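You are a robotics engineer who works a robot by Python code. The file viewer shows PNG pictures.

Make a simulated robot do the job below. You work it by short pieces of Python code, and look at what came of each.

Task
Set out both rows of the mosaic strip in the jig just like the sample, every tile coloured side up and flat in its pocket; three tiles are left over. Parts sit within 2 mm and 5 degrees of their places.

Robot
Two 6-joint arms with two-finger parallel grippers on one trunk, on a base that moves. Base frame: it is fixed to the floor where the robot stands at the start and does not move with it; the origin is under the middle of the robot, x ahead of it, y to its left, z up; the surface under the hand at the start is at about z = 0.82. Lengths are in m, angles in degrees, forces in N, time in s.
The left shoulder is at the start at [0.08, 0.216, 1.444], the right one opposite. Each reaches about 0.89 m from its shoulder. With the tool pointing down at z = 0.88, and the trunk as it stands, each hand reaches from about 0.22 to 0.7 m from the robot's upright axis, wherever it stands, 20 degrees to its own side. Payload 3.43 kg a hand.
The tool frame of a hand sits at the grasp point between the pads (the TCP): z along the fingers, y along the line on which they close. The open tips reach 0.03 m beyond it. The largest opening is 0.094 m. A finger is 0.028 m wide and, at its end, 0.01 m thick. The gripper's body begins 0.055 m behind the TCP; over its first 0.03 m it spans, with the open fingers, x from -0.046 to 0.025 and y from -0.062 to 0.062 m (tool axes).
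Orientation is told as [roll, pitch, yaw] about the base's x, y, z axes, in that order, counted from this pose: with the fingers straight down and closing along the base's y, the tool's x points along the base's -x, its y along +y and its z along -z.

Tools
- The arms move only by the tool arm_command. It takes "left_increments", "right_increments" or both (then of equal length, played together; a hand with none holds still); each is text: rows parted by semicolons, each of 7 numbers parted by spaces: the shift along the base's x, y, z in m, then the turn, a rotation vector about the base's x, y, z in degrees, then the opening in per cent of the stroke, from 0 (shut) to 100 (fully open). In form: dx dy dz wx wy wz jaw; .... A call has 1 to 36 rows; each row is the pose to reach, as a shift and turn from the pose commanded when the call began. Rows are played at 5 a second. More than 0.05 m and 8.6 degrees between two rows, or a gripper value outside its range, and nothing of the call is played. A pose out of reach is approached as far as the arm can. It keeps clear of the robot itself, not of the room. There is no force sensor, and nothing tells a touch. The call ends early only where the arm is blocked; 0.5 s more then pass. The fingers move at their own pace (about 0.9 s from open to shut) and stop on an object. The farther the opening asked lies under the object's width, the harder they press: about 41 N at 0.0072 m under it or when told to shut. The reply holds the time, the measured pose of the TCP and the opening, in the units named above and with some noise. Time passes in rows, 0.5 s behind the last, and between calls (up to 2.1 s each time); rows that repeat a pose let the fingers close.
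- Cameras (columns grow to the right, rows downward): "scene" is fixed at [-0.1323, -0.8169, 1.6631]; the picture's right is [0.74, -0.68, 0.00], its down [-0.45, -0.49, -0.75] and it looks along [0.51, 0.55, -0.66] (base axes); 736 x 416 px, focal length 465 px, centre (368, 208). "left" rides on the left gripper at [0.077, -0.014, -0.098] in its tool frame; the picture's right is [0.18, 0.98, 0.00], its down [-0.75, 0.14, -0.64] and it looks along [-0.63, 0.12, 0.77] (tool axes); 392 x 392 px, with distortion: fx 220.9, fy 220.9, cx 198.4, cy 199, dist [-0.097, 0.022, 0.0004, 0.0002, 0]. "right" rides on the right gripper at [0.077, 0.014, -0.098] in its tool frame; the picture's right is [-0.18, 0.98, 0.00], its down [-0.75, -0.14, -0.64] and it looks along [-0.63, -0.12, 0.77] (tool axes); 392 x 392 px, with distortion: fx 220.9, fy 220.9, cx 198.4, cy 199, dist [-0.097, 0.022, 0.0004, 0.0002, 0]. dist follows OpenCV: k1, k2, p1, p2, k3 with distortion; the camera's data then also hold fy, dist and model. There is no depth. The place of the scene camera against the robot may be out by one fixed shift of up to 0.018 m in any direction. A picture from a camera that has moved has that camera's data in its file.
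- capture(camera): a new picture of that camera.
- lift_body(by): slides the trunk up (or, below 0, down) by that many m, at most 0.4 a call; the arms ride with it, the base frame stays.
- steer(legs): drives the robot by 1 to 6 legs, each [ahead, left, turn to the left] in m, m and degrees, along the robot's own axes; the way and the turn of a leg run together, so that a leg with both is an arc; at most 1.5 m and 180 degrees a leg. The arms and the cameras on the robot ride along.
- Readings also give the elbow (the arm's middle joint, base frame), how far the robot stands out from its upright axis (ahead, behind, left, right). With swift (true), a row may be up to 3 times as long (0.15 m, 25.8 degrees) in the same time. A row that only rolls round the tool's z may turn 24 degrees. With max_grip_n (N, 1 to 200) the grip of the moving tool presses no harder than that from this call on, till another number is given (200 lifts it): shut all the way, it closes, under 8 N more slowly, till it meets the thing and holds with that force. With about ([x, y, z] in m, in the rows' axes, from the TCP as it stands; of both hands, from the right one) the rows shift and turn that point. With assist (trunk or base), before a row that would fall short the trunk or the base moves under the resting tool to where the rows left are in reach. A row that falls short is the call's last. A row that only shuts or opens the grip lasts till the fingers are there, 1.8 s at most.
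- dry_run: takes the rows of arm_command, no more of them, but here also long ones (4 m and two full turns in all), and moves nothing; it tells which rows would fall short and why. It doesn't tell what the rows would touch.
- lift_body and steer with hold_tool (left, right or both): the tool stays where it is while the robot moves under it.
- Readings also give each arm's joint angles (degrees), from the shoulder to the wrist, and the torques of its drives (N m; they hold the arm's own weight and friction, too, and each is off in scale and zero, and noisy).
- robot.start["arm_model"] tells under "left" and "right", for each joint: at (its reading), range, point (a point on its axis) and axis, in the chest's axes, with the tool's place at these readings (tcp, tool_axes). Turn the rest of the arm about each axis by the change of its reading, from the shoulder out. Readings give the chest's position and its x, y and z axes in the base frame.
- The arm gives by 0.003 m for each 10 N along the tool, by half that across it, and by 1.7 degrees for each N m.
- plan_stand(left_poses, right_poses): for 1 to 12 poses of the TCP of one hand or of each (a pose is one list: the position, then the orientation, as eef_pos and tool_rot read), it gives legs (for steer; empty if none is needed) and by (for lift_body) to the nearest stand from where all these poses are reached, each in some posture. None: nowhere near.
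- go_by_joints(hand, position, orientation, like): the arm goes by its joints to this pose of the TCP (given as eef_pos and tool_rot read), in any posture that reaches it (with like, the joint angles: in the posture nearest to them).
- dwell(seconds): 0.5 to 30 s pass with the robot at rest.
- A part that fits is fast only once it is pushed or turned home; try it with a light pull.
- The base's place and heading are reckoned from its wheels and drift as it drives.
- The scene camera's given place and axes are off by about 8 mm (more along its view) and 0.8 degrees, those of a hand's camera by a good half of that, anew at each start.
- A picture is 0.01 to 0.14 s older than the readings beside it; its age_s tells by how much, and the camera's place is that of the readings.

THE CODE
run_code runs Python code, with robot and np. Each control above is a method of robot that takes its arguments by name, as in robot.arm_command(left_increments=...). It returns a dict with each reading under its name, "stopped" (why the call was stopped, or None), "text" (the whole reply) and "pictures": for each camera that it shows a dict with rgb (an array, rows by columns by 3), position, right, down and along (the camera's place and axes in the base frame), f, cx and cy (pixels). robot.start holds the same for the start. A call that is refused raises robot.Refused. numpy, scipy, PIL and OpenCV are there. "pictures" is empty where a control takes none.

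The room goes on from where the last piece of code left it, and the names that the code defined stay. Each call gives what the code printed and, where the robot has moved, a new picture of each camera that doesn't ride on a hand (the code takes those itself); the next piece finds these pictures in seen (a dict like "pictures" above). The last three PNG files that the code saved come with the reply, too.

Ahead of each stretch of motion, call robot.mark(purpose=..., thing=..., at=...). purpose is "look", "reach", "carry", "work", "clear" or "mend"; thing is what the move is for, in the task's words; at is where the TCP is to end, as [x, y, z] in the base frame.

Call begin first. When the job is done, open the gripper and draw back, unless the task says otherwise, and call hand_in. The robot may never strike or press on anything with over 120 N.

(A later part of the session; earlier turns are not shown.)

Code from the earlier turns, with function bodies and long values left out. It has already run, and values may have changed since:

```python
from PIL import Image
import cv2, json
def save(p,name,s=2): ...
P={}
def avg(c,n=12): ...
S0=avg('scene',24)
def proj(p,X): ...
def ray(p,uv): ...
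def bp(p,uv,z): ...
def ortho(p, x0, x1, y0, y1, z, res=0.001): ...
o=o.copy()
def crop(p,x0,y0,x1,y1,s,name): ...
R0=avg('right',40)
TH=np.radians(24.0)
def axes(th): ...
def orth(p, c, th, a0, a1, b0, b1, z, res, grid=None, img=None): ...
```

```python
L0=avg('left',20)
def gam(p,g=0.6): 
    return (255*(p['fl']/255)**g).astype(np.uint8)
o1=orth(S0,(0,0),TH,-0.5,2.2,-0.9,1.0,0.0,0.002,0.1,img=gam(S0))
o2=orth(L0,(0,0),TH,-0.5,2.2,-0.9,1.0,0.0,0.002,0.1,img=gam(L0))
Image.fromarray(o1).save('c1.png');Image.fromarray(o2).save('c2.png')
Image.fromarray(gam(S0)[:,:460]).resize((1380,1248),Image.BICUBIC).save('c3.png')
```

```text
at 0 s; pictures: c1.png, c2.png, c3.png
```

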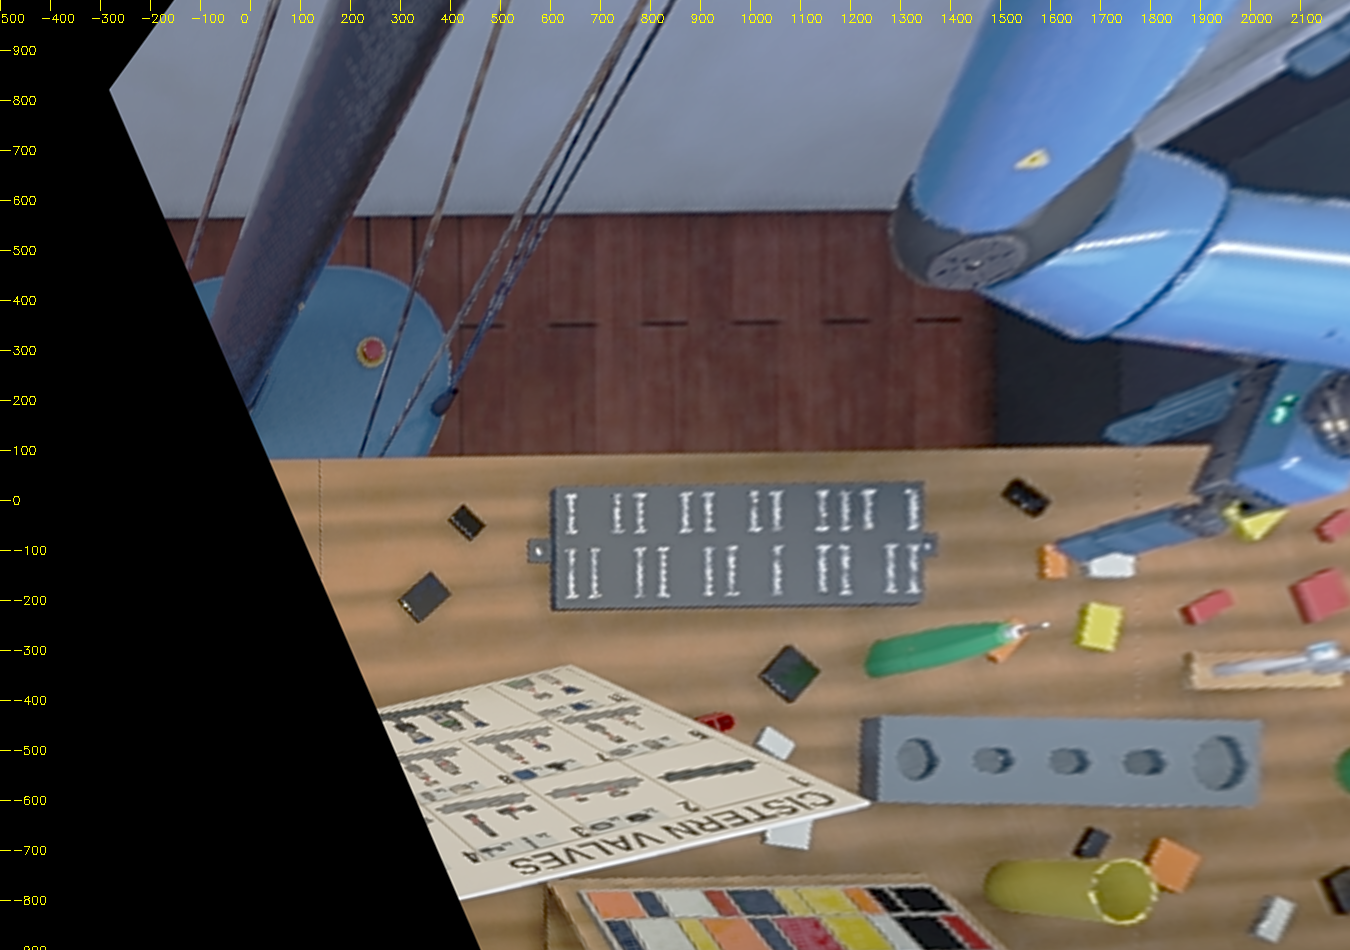

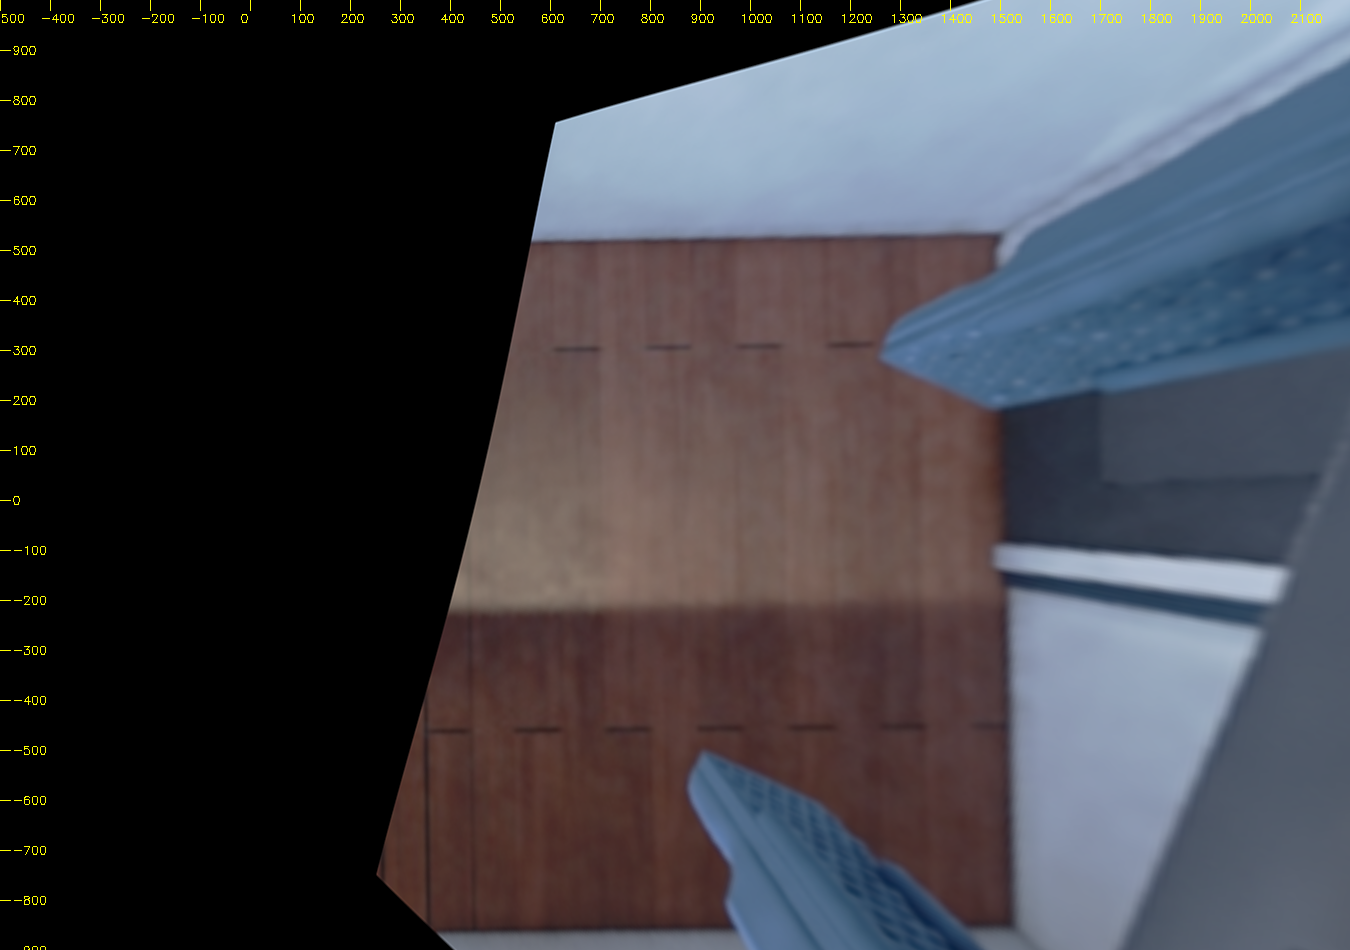

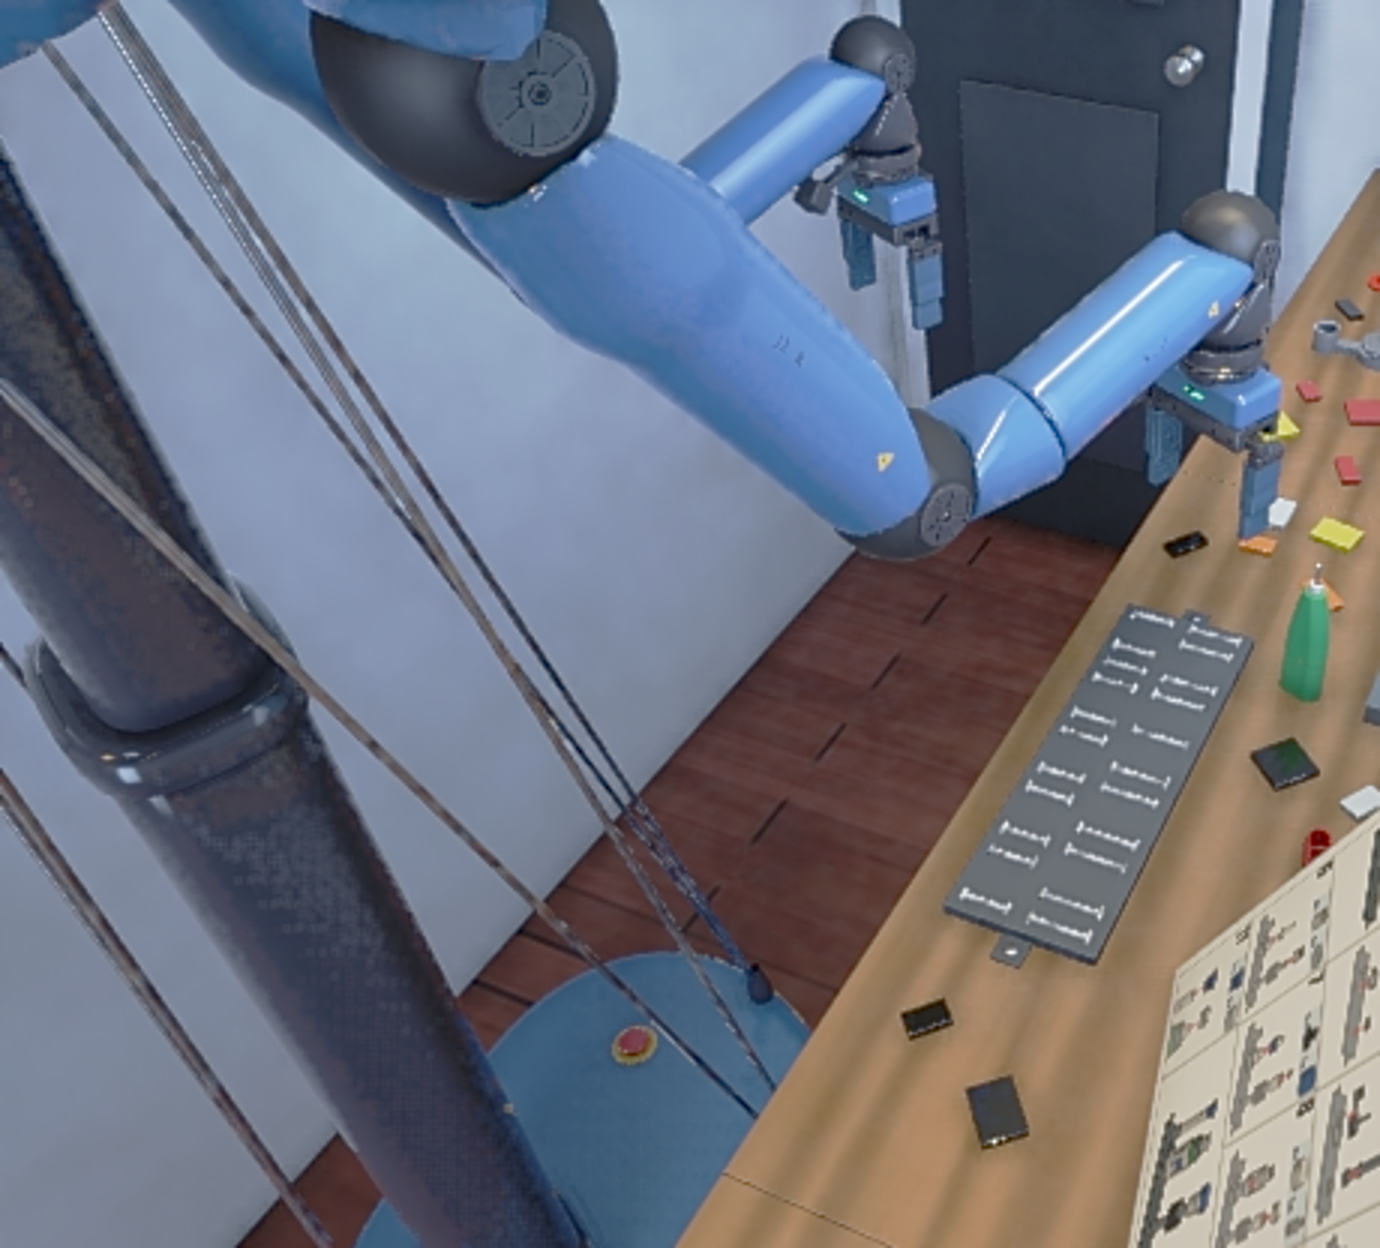

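```python
from scipy.spatial.transform import Rotation as Rot
RT0=np.diag([-1.,1,-1])
def toolR(rpy): return Rot.from_euler('xyz',rpy,degrees=True).as_matrix()@RT0
st=robot.start
Rr=toolR(st['right_tool_rot']); pr=np.array(st['right_eef_pos'])
# nominal mount from picture data
def mount(p,pos,R): return R.T@(p['position']-pos), R.T@np.stack([p['right'],p['down'],p['along']],1)
r=robot.capture(camera='right'); print(r['text'])
ms=[]
for i in range(20):
    r=robot.capture(camera='right')
    ms.append(np.r_[r['right_eef_pos'],r['right_tool_rot'],r['right_opening'],r['pictures']['right']['position'],r['pictures']['right']['along']])
ms=np.array(ms); np.set_printoptions(precision=5,suppress=True,linewidth=160); print(ms.mean(0),ms.std(0))
print(mount(R0,pr,Rr))
def draw(p,segs,s,box=None,img=None,col=(255,255,0)):
    im=(p['rgb'] if img is None else img)
    x0,y0,x1,y1=box or (0,0,im.shape[1],im.shape[0])
    o=cv2.resize(im[y0:y1,x0:x1],None,fx=s,fy=s,interpolation=cv2.INTER_CUBIC)
    for sg in segs:
        sg=np.array(sg); 
        pts=np.concatenate([np.linspace(sg[i],sg[i+1],10) for i in range(len(sg)-1)]) if len(sg)>1 else sg
        uv=(proj(p,pts)-[x0,y0]+0.5)*s-0.5
        if len(sg)>1: cv2.polylines(o,[np.round(uv*16).astype(np.int32)],False,col,1,cv2.LINE_AA,4)
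        else: cv2.circle(o,tuple(np.round(uv[0]).astype(int)),3,col,1)
    return o
def fsegs(pos,R,w):
    S=[]
    for s in(-1,1):
        y=s*w/2
        S.append([[.014,y,-.03],[.014,y,.03],[-.014,y,.03],[-.014,y,-.03]])
        S.append([[.014,y,.03],[.014,y+s*.01,.03],[-.014,y+s*.01,.03],[-.014,y,.03]])
    S.append([[.025,-.062,-.055],[.025,.062,-.055],[-.046,.062,-.055],[-.046,-.062,-.055],[.025,-.062,-.055]])
    return [pos+np.array(s)@R.T for s in S]
Image.fromarray(draw(R0,fsegs(pr,Rr,.094),4,(0,100,392,330),gam(R0))).save('c1.png')
Image.fromarray(draw(S0,fsegs(pr,Rr,.094)+fsegs(np.array(st['left_eef_pos']),toolR([0,0,0]),.094),7,(250,0,450,200),gam(S0))).save('c2.png')
```

```text
taken
Traceback (most recent call last):
  File "code6", line 13, in <module>
    ms.append(np.r_[r['right_eef_pos'],r['right_tool_rot'],r['right_opening'],r['pictures']['right']['position'],r['pictures']['right']['along']])
                    ~^^^^^^^^^^^^^^^^^
KeyError: 'right_eef_pos'
at 0 s; pictures: none, as the robot has not moved
```

```python
print(r.keys())
ms=[]
for i in range(10):
    r=robot.capture(camera='right')
    ms.append(np.r_[r['pictures']['right']['position'],r['pictures']['right']['along']])
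ms=np.array(ms); np.set_printoptions(precision=5,suppress=True,linewidth=160); print(ms.mean(0),ms.std(0))
print(mount(R0,pr,Rr)); print(mount(st['pictures'].get('right',P['right']),pr,Rr)); print(mount(L0,np.array(st['left_eef_pos']),toolR(st['left_tool_rot'])))
def draw(p,segs,s,box=None,img=None,col=(255,255,0)):
    im=(p['rgb'] if img is None else img)
    x0,y0,x1,y1=box or (0,0,im.shape[1],im.shape[0])
    o=cv2.resize(im[y0:y1,x0:x1],None,fx=s,fy=s,interpolation=cv2.INTER_CUBIC)
    for sg in segs:
        sg=np.array(sg); 
        pts=np.concatenate([np.linspace(sg[i],sg[i+1],10) for i in range(len(sg)-1)]) if len(sg)>1 else sg
        uv=(proj(p,pts)-[x0,y0]+0.5)*s-0.5
        if (np.abs(uv)>2e4).any(): continue
        if len(sg)>1: cv2.polylines(o,[np.round(uv*16).astype(np.int32)],False,col,1,cv2.LINE_AA,4)
        else: cv2.circle(o,tuple(int(v) for v in np.round(uv[0])),3,col,1)
    return o
def fsegs(pos,R,w):
    S=[]
    for s in(-1,1):
        y=s*w/2
        S.append([[.014,y,-.03],[.014,y,.03],[-.014,y,.03],[-.014,y,-.03]])
        S.append([[.014,y,.03],[.014,y+s*.01,.03],[-.014,y+s*.01,.03],[-.014,y,.03]])
    S.append([[.025,-.062,-.055],[.025,.062,-.055],[-.046,.062,-.055],[-.046,-.062,-.055],[.025,-.062,-.055]])
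    return [pos+np.array(s)@R.T for s in S]
Image.fromarray(draw(R0,fsegs(pr,Rr,.094),4,(0,100,392,330),gam(R0))).save('c1.png')
Image.fromarray(draw(S0,fsegs(pr,Rr,.094)+fsegs(np.array(st['left_eef_pos']),toolR([0,0,0]),.094),7,(250,0,450,200),gam(S0))).save('c2.png')
Image.fromarray(draw(L0,fsegs(np.array(st['left_eef_pos']),toolR([0,0,0]),.094),4,(0,100,392,330),gam(L0))).save('c3.png')
```

```text
dict_keys(['stopped', 'text', 'taken', 'pictures'])
[ 0.5088 -0.1719  1.0805  0.6302 -0.1173 -0.7675] [0. 0. 0. 0. 0. 0.]
(array([ 0.07787,  0.0147 , -0.09866]), array([[-0.182  , -0.75368, -0.63154],
       [ 0.9833 , -0.1392 , -0.1173 ],
       [ 0.00048, -0.64232,  0.7664 ]]))
(array([ 0.07787,  0.0147 , -0.09866]), array([[-0.182  , -0.75368, -0.63154],
       [ 0.9833 , -0.1392 , -0.1173 ],
       [ 0.00048, -0.64232,  0.7664 ]]))
(array([ 0.0779, -0.0144, -0.0983]), array([[ 0.1846, -0.753 , -0.6316],
       [ 0.9828,  0.1423,  0.1176],
       [ 0.0014, -0.6425,  0.7663]]))
at 0 s; pictures: c1.png, c2.png, c3.png
```

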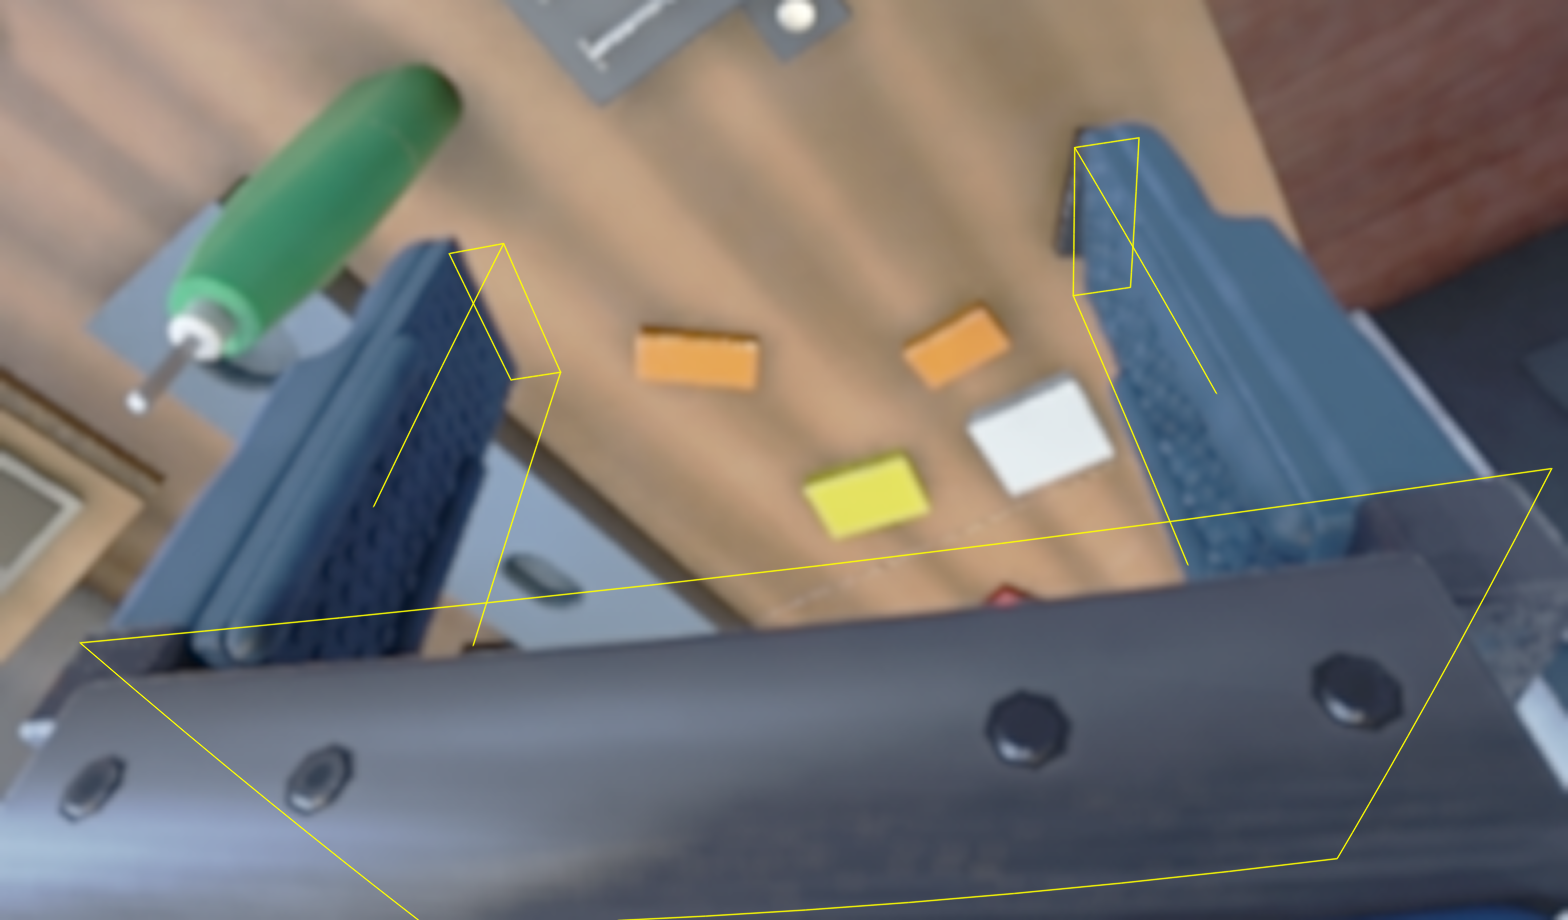

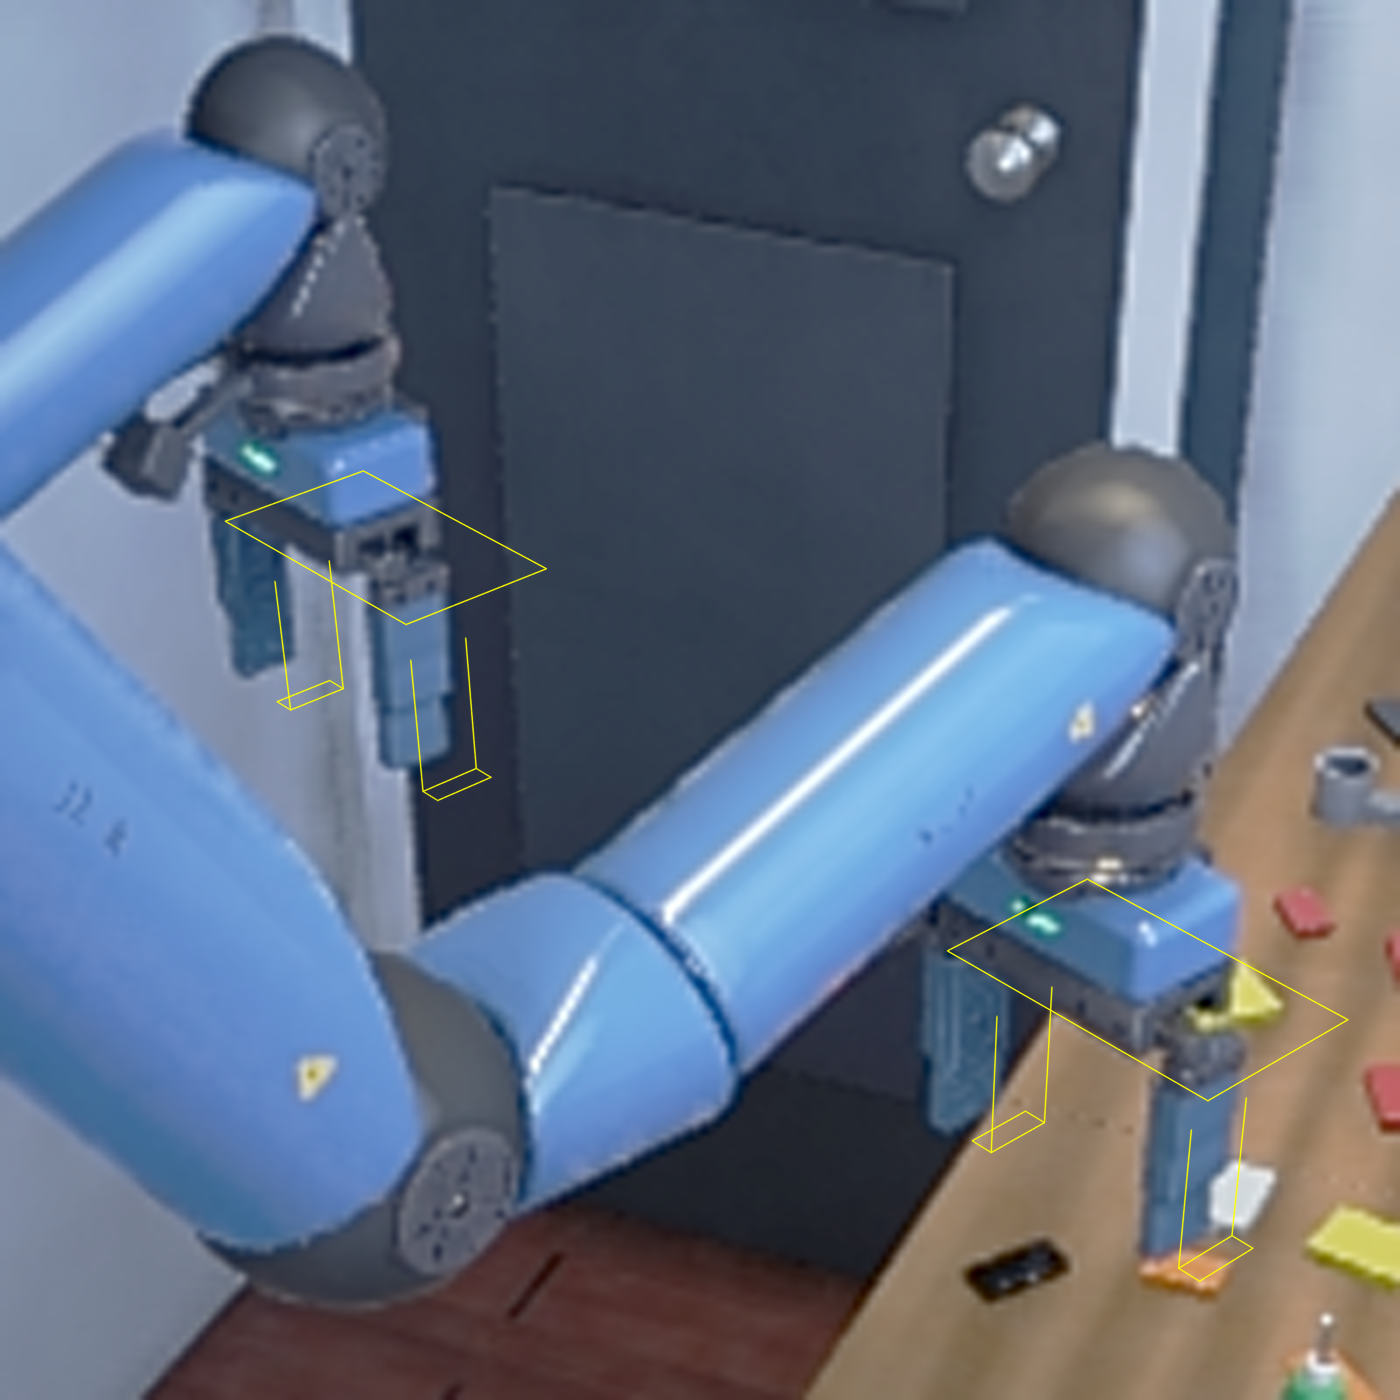

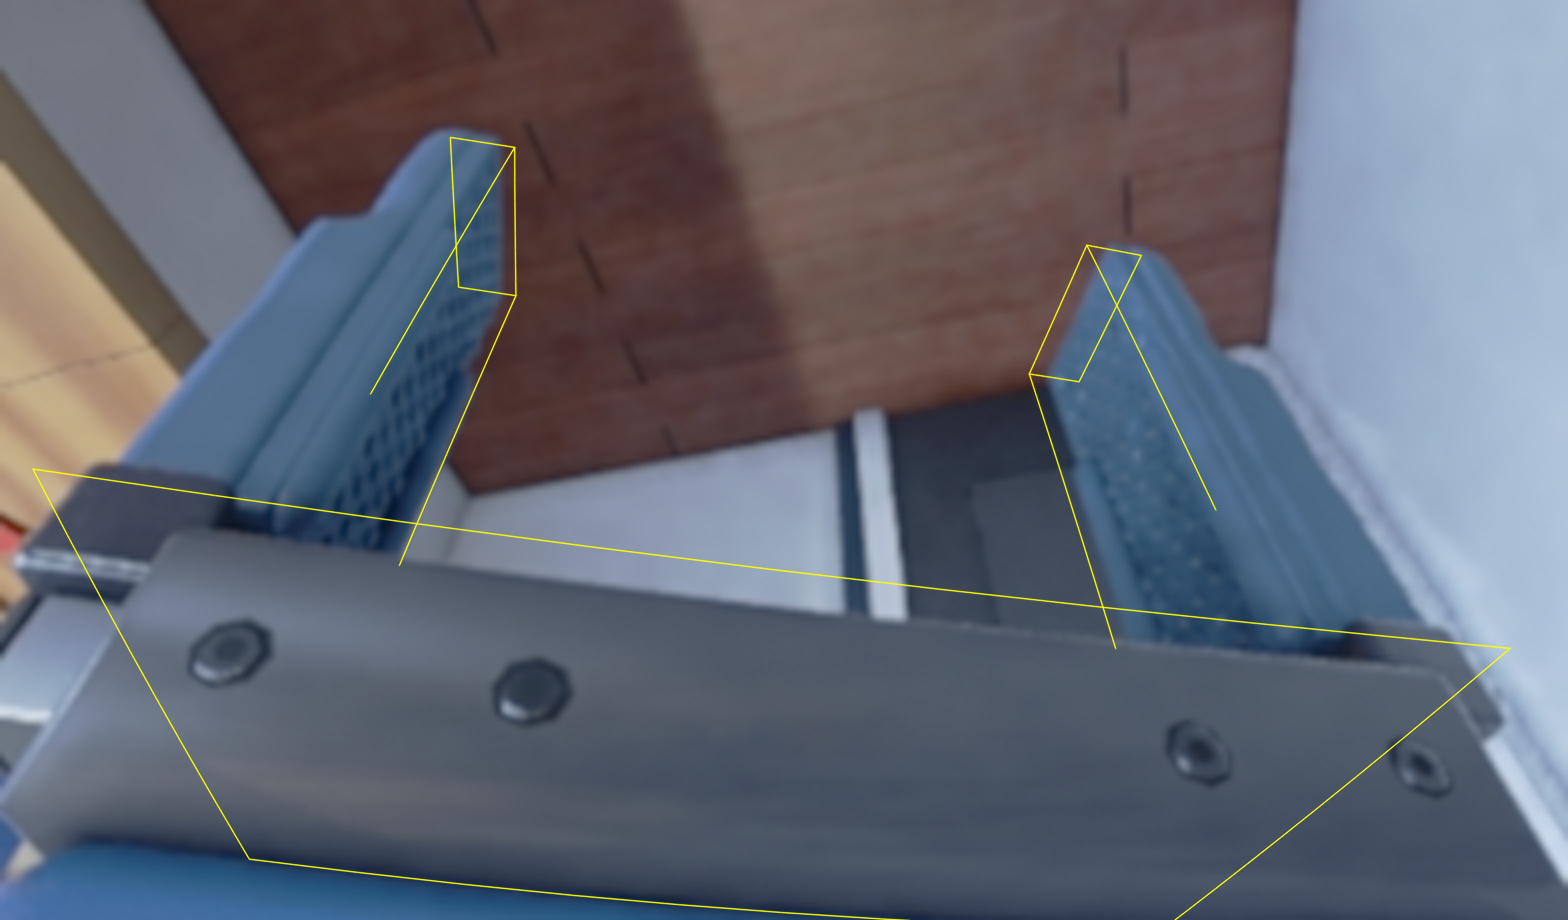

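```python
from scipy import ndimage as ndi, optimize as opt
NI=[0,2,3,5,6,8,9,11,12,13,15]; FI=[0,1,3,4,6,7,9,11,12,14,15]
def jig_local(g):
    # g: pitch, bn0,bn1,bf0,bf1 (T-bar lines)
    pts=[]
    for i in NI: pts+= [[i*g[0],g[1]],[i*g[0],g[2]]]
    for i in FI: pts+= [[i*g[0],g[3]],[i*g[0],g[4]]]
    return np.array(pts)
def jig_world(j,ab,dz=0):
    ea,eb=axes(j[3]); ab=np.asarray(ab,float)
    return np.array(j[:3])+ab[...,:1]*ea+ab[...,1:2]*eb+np.array([0,0,dz])
def samp(img,uv): 
    return ndi.map_coordinates(img,[uv[...,1],uv[...,0]],order=3,mode='nearest',prefilter=False)
def meas_ribs(p,j,g,hw=0.004,mask=None,iters=3,minc=12):
    G=p['fl'].min(2)*0.5+p['fl'].mean(2)*0.5; Gs=ndi.spline_filter(G,3)
    L=jig_local(g); out={}
    H,W=G.shape
    for k in range(44):
        a,b=L[k]; s=-1 if k%2==0 else 1   # direction into the rib
        uv=proj(p,jig_world(j,[[a+da,b+db] for da in(-.006,.006) for db in (-.004*s,0.018*s)]))
        if uv.min()<2 or uv[:,0].max()>W-3 or uv[:,1].max()>H-3: continue
        if mask is not None and not mask[np.round(uv[:,1]).astype(int),np.round(uv[:,0]).astype(int)].all(): continue
        ok=True
        for it in range(iters):
            t=np.linspace(-hw,hw,41)
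            A,B=np.meshgrid(a+t,b+s*np.linspace(0.003,0.016,27))
            pr_=samp(Gs,proj(p,jig_world(j,np.stack([A,B],-1)))).mean(0)
            bg=np.minimum(pr_[:4].mean(),pr_[-4:].mean()); bg=0.5*(pr_[:4].mean()+pr_[-4:].mean()); c1=pr_.max()-bg
            w=np.clip(pr_-bg-0.25*c1,0,None)
            if w.sum()<=0: ok=False;break
            a+=(w*t).sum()/w.sum()
            A,B=np.meshgrid(a+np.r_[np.linspace(-.0042,-.0022,6),np.linspace(.0022,.0042,6)],b+t)
            pr_=samp(Gs,proj(p,jig_world(j,np.stack([A,B],-1)))).mean(1)
            bg=0.5*(pr_[:4].mean()+pr_[-4:].mean()); c2=pr_.max()-bg
            w=np.clip(pr_-bg-0.3*c2,0,None)
            if w.sum()<=0: ok=False;break
            b+=(w*t).sum()/w.sum()
        if ok and c1>minc and c2>minc*0.7: out[k]=proj(p,jig_world(j,[a,b]))
    return out
def ab2xy(a,b,th=TH): ea,eb=axes(th); return (a*ea+b*eb)[:2]
def xy2ab(X,th=TH): ea,eb=axes(th); X=np.asarray(X); return np.stack([X[...,:2]@ea[:2],X[...,:2]@eb[:2]],-1)
js=[*ab2xy(.098,-.385),0.826,np.radians(24.8)]; gs=[0.02295,0.046,0.009,-0.009,-0.056]
ms=meas_ribs(S0,js,gs); print(len(ms))
th=np.radians(24.8)
o=ab2xy(.430,-.402)-15*0.024*axes(th)[0][:2]
jr=[*o,0.826,th]; gr=[0.024,0.047,0.0095,-0.0095,-0.058]
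mr=meas_ribs(R0,jr,gr); print(len(mr),list(mr))
Image.fromarray(draw(S0,[[bp(S0,u,.826)] for u in ms.values()],8,(300,190,430,330))).save('c1.png')
Image.fromarray(draw(R0,[[bp(R0,u,.826)] for u in mr.values()],6,(30,0,260,130),col=(255,0,0))).save('c2.png')
```

```text
44
10 [19, 20, 21, 37, 38, 39, 40, 41, 42, 43]
at 0 s; pictures: c1.png, c2.png
```

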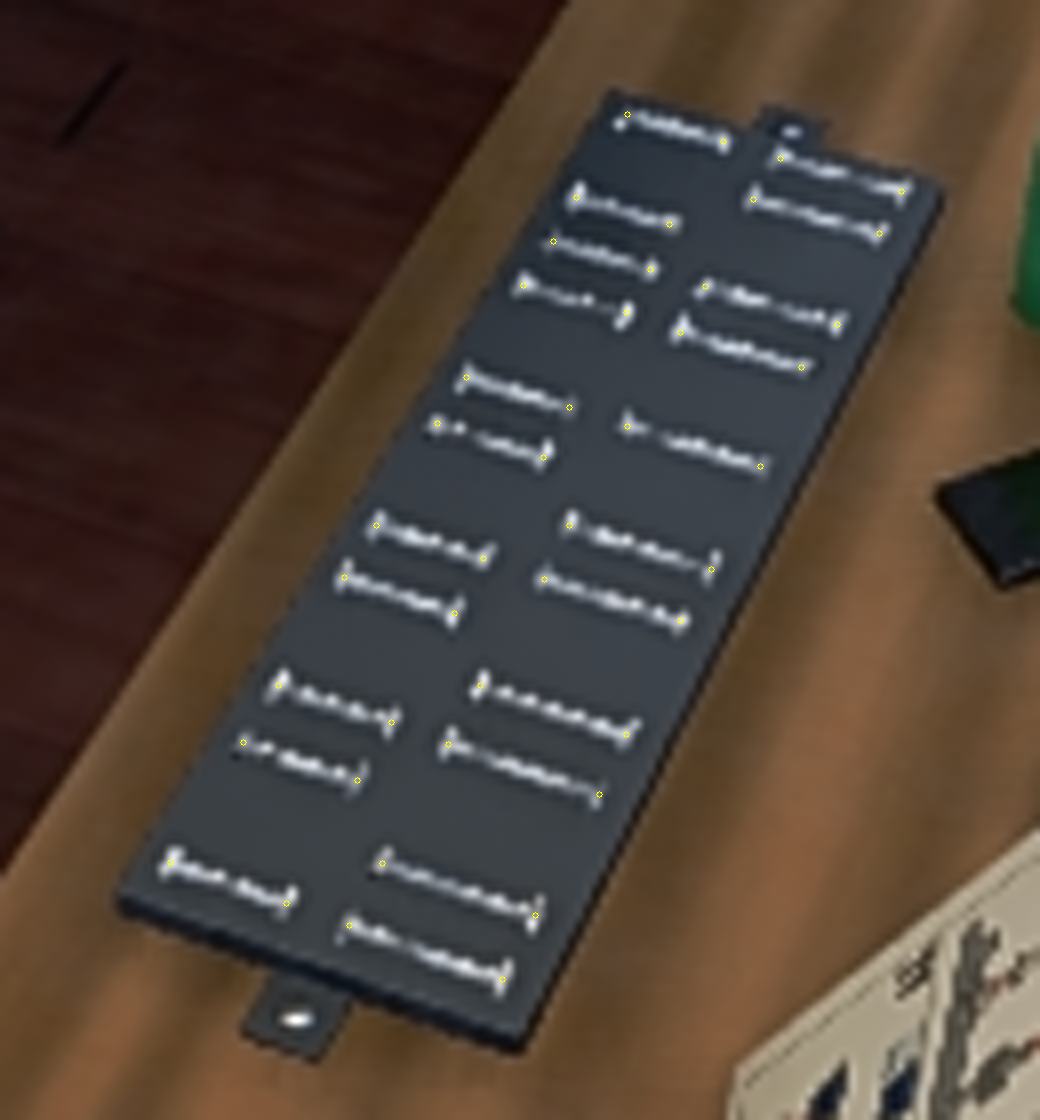

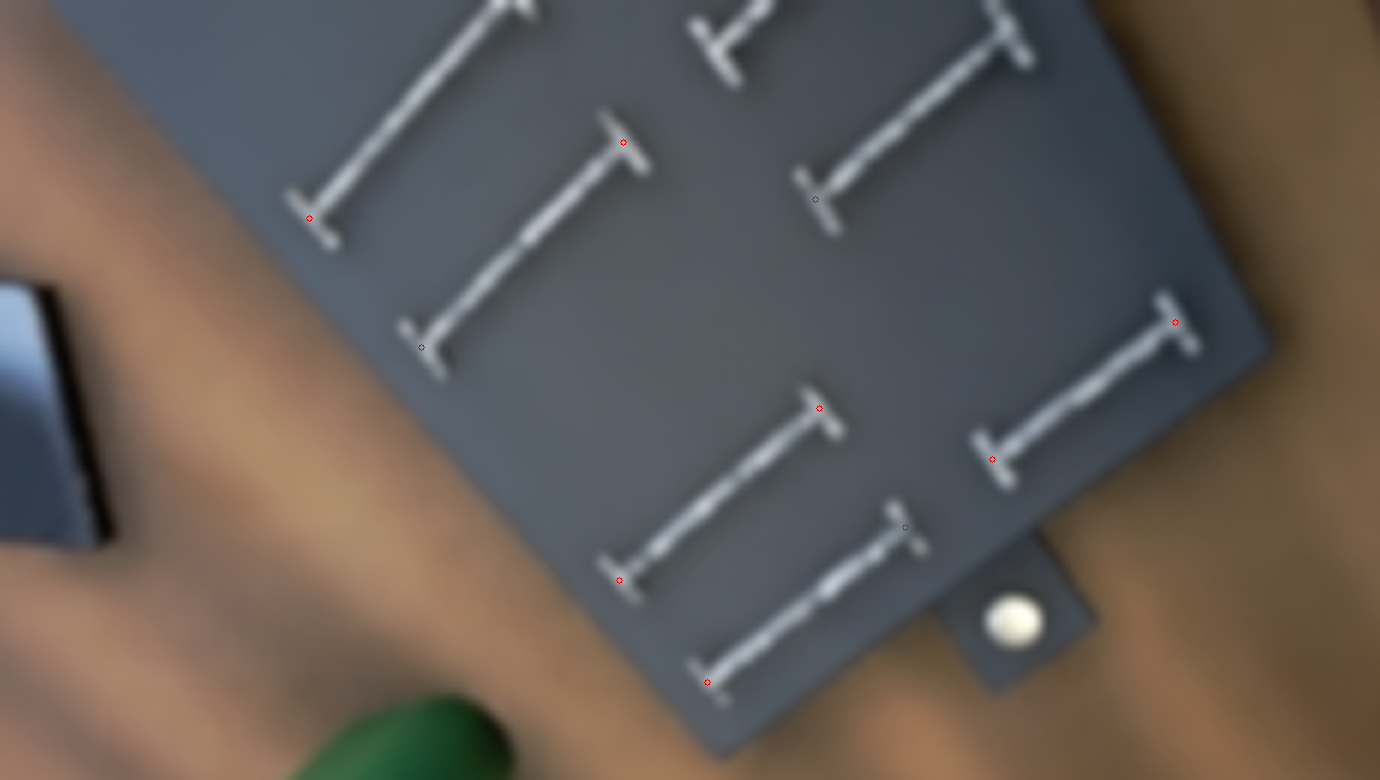

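```python
def adj(p,d):
    # d: translation and rotation vector in the camera's own axes
    M=np.stack([p['right'],p['down'],p['along']],1)
    U,_,Vt=np.linalg.svd(M); M=U@Vt
    q=dict(p); q['position']=p['position']+M@d[:3]
    M2=M@Rot.from_rotvec(d[3:6]).as_matrix(); q['right'],q['down'],q['along']=M2.T
    return q
pl=np.array(st['left_eef_pos']); Rl=toolR(st['left_tool_rot'])
tipR=pr+Rr@[0,0,.03]; tipL=pl+Rl@[0,0,.03]
oR=proj(S0,tipR)+[-5.9,-3.1]; oL=proj(S0,tipL)+[-5.9,-4.4]
def z4(x,y): return np.array([(x+.5)/4-.5,(y+.5)/4-.5+100])
fr=np.array([z4(457,240),z4(517,372),z4(1083,130),z4(1087,278)])
fl_=np.array([z4(500,143),z4(501,293),z4(1107,248),z4(1050,378)])
def fcorn(h,w=.014): return np.array([[w,-h,.03],[-w,-h,.03],[w,h,.03],[-w,h,.03]])
# yellow T4 top corners in both pictures
def zc(x,y,s,x0,y0): return np.array([(x+.5)/s-.5+x0,(y+.5)/s-.5+y0])
yR=np.mean([zc(*c,8,140,160) for c in[(487,497),(686,430),(741,541),(551,603)]],0)
yS=np.mean([zc(*c,6,380,50) for c in[(340,767),(374,732),(451,762),(415,799)]],0)
def resid(x):
    ds,dr,dl=x[:6],x[6:12],x[12:18]; j=x[18:22]; g=np.r_[x[22],x[23],x[24],-x[24],x[25]]; h=x[26]
    S=adj(S0,ds); R=adj(R0,dr); Lc=adj(L0,dl); W=jig_world(j,jig_local(g)); r=[]
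    r.append((proj(S,W[list(ms)])-np.array(list(ms.values()))).ravel()/0.3)
    r.append((proj(R,W[list(mr)])-np.array(list(mr.values()))).ravel()/0.3)
    r.append((proj(S,tipR)-oR)/.7); r.append((proj(S,tipL)-oL)/.7)
    r.append((proj(R,pr+fcorn(h)@Rr.T)-fr).ravel()/1.); r.append((proj(Lc,pl+fcorn(h)@Rl.T)-fl_).ravel()/1.)
    r.append((proj(R,x[27:30])-yR)/.5); r.append((proj(S,x[27:30])-yS)/.5); r.append([(x[29]-j[2]+.002)/.003])
    r+= [ds[:3]/[.008,.008,.012],ds[3:]/np.radians(.6),dr[:3]/.003,dr[3:]/np.radians(.35),dl[:3]/.003,dl[3:]/np.radians(.35),[(h-.048)/.002]]
    return np.concatenate(r)
x0=np.r_[np.zeros(18),js,.023,.046,.009,-.056,.048,bp(R0,yR,.83)]
sol=opt.least_squares(resid,x0,x_scale=1e-3); x=sol.x
sd=np.sqrt(np.diag(np.linalg.inv(sol.jac.T@sol.jac)))
print(sol.cost*2,len(sol.fun))
for n,a,b in[('scene',0,6),('right',6,12),('left',12,18),('jig',18,22),('g',22,26),('h',26,27),('y',27,30)]: print(n,x[a:b],sd[a:b])
print(np.degrees(x[21])); print(sol.fun[88:].round(1))
DS=x[:6].copy(); DR=x[6:12].copy(); J=x[18:22].copy(); G=np.r_[x[22],x[23],x[24],-x[24],x[25]]
SC=adj(S0,DS); RC=adj(R0,DR); TH=J[3]
```

```text
91.84259591026827 152
scene [ 0.00215 -0.0009   0.00367 -0.00472  0.01143 -0.00933] [0.00464 0.00429 0.00798 0.00334 0.00367 0.00338]
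right [ 0.00257 -0.00011  0.00772 -0.00173  0.0015   0.00448] [0.00084 0.00074 0.00131 0.00452 0.00474 0.00378]
left [-0.00067 -0.0003   0.00178  0.00036 -0.0005  -0.00081] [0.00099 0.00095 0.00155 0.00579 0.0057  0.00455]
jig [ 0.25133 -0.33126  0.83446  0.43229] [0.0022  0.00164 0.00231 0.00363]
g [ 0.02263  0.04422  0.00922 -0.05414] [0.00017 0.0004  0.00012 0.00045]
h [0.04945] [0.00049]
y [ 0.77478 -0.18888  0.82849] [0.0033  0.00122 0.00299]
24.768651438855244
[ 0.3 -0.1 -0.9 -0.1  0.   0.   0.  -0.3 -0.7  0.6  0.4 -0.2 -0.3  0.2  0.8 -0.8 -0.6  0.2  0.8 -0.2  0.3  2.2  0.7  1.9 -0.4 -0.5  0.8  0.2  1.1 -0.6 -0.5
  1.9 -0.1  0.   0.3  0.2  0.2 -0.  -0.5 -0.2 -0.4  0.2 -0.7 -0.6 -1.3  0.3 -0.1  0.3 -0.5  1.1 -0.9  0.9 -0.   2.6 -0.3  0.2  0.7 -0.2 -0.1  0.6  0.1 -0.1
 -0.1  0.7]
at 0 s; pictures: none, as the robot has not moved
```

```python
print(xy2ab(J[:3],TH))
Image.fromarray(orth(SC,(0,0),TH,-0.12,0.62,-0.88,-0.28,0.828,0.0005,0.02,img=gam(S0,.8))).save('c1.png')
Image.fromarray(orth(SC,(0,0),TH,0.48,1.22,-0.88,-0.28,0.828,0.0005,0.02,img=gam(S0,.8))).save('c2.png')
Image.fromarray(orth(SC,(0,0),TH,0.88,1.62,-0.88,-0.28,0.82,0.0005,0.02,img=gam(S0,.8))).save('c3.png')
```

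```text
[ 0.08943 -0.40608]
at 0 s; pictures: c1.png, c2.png, c3.png
```

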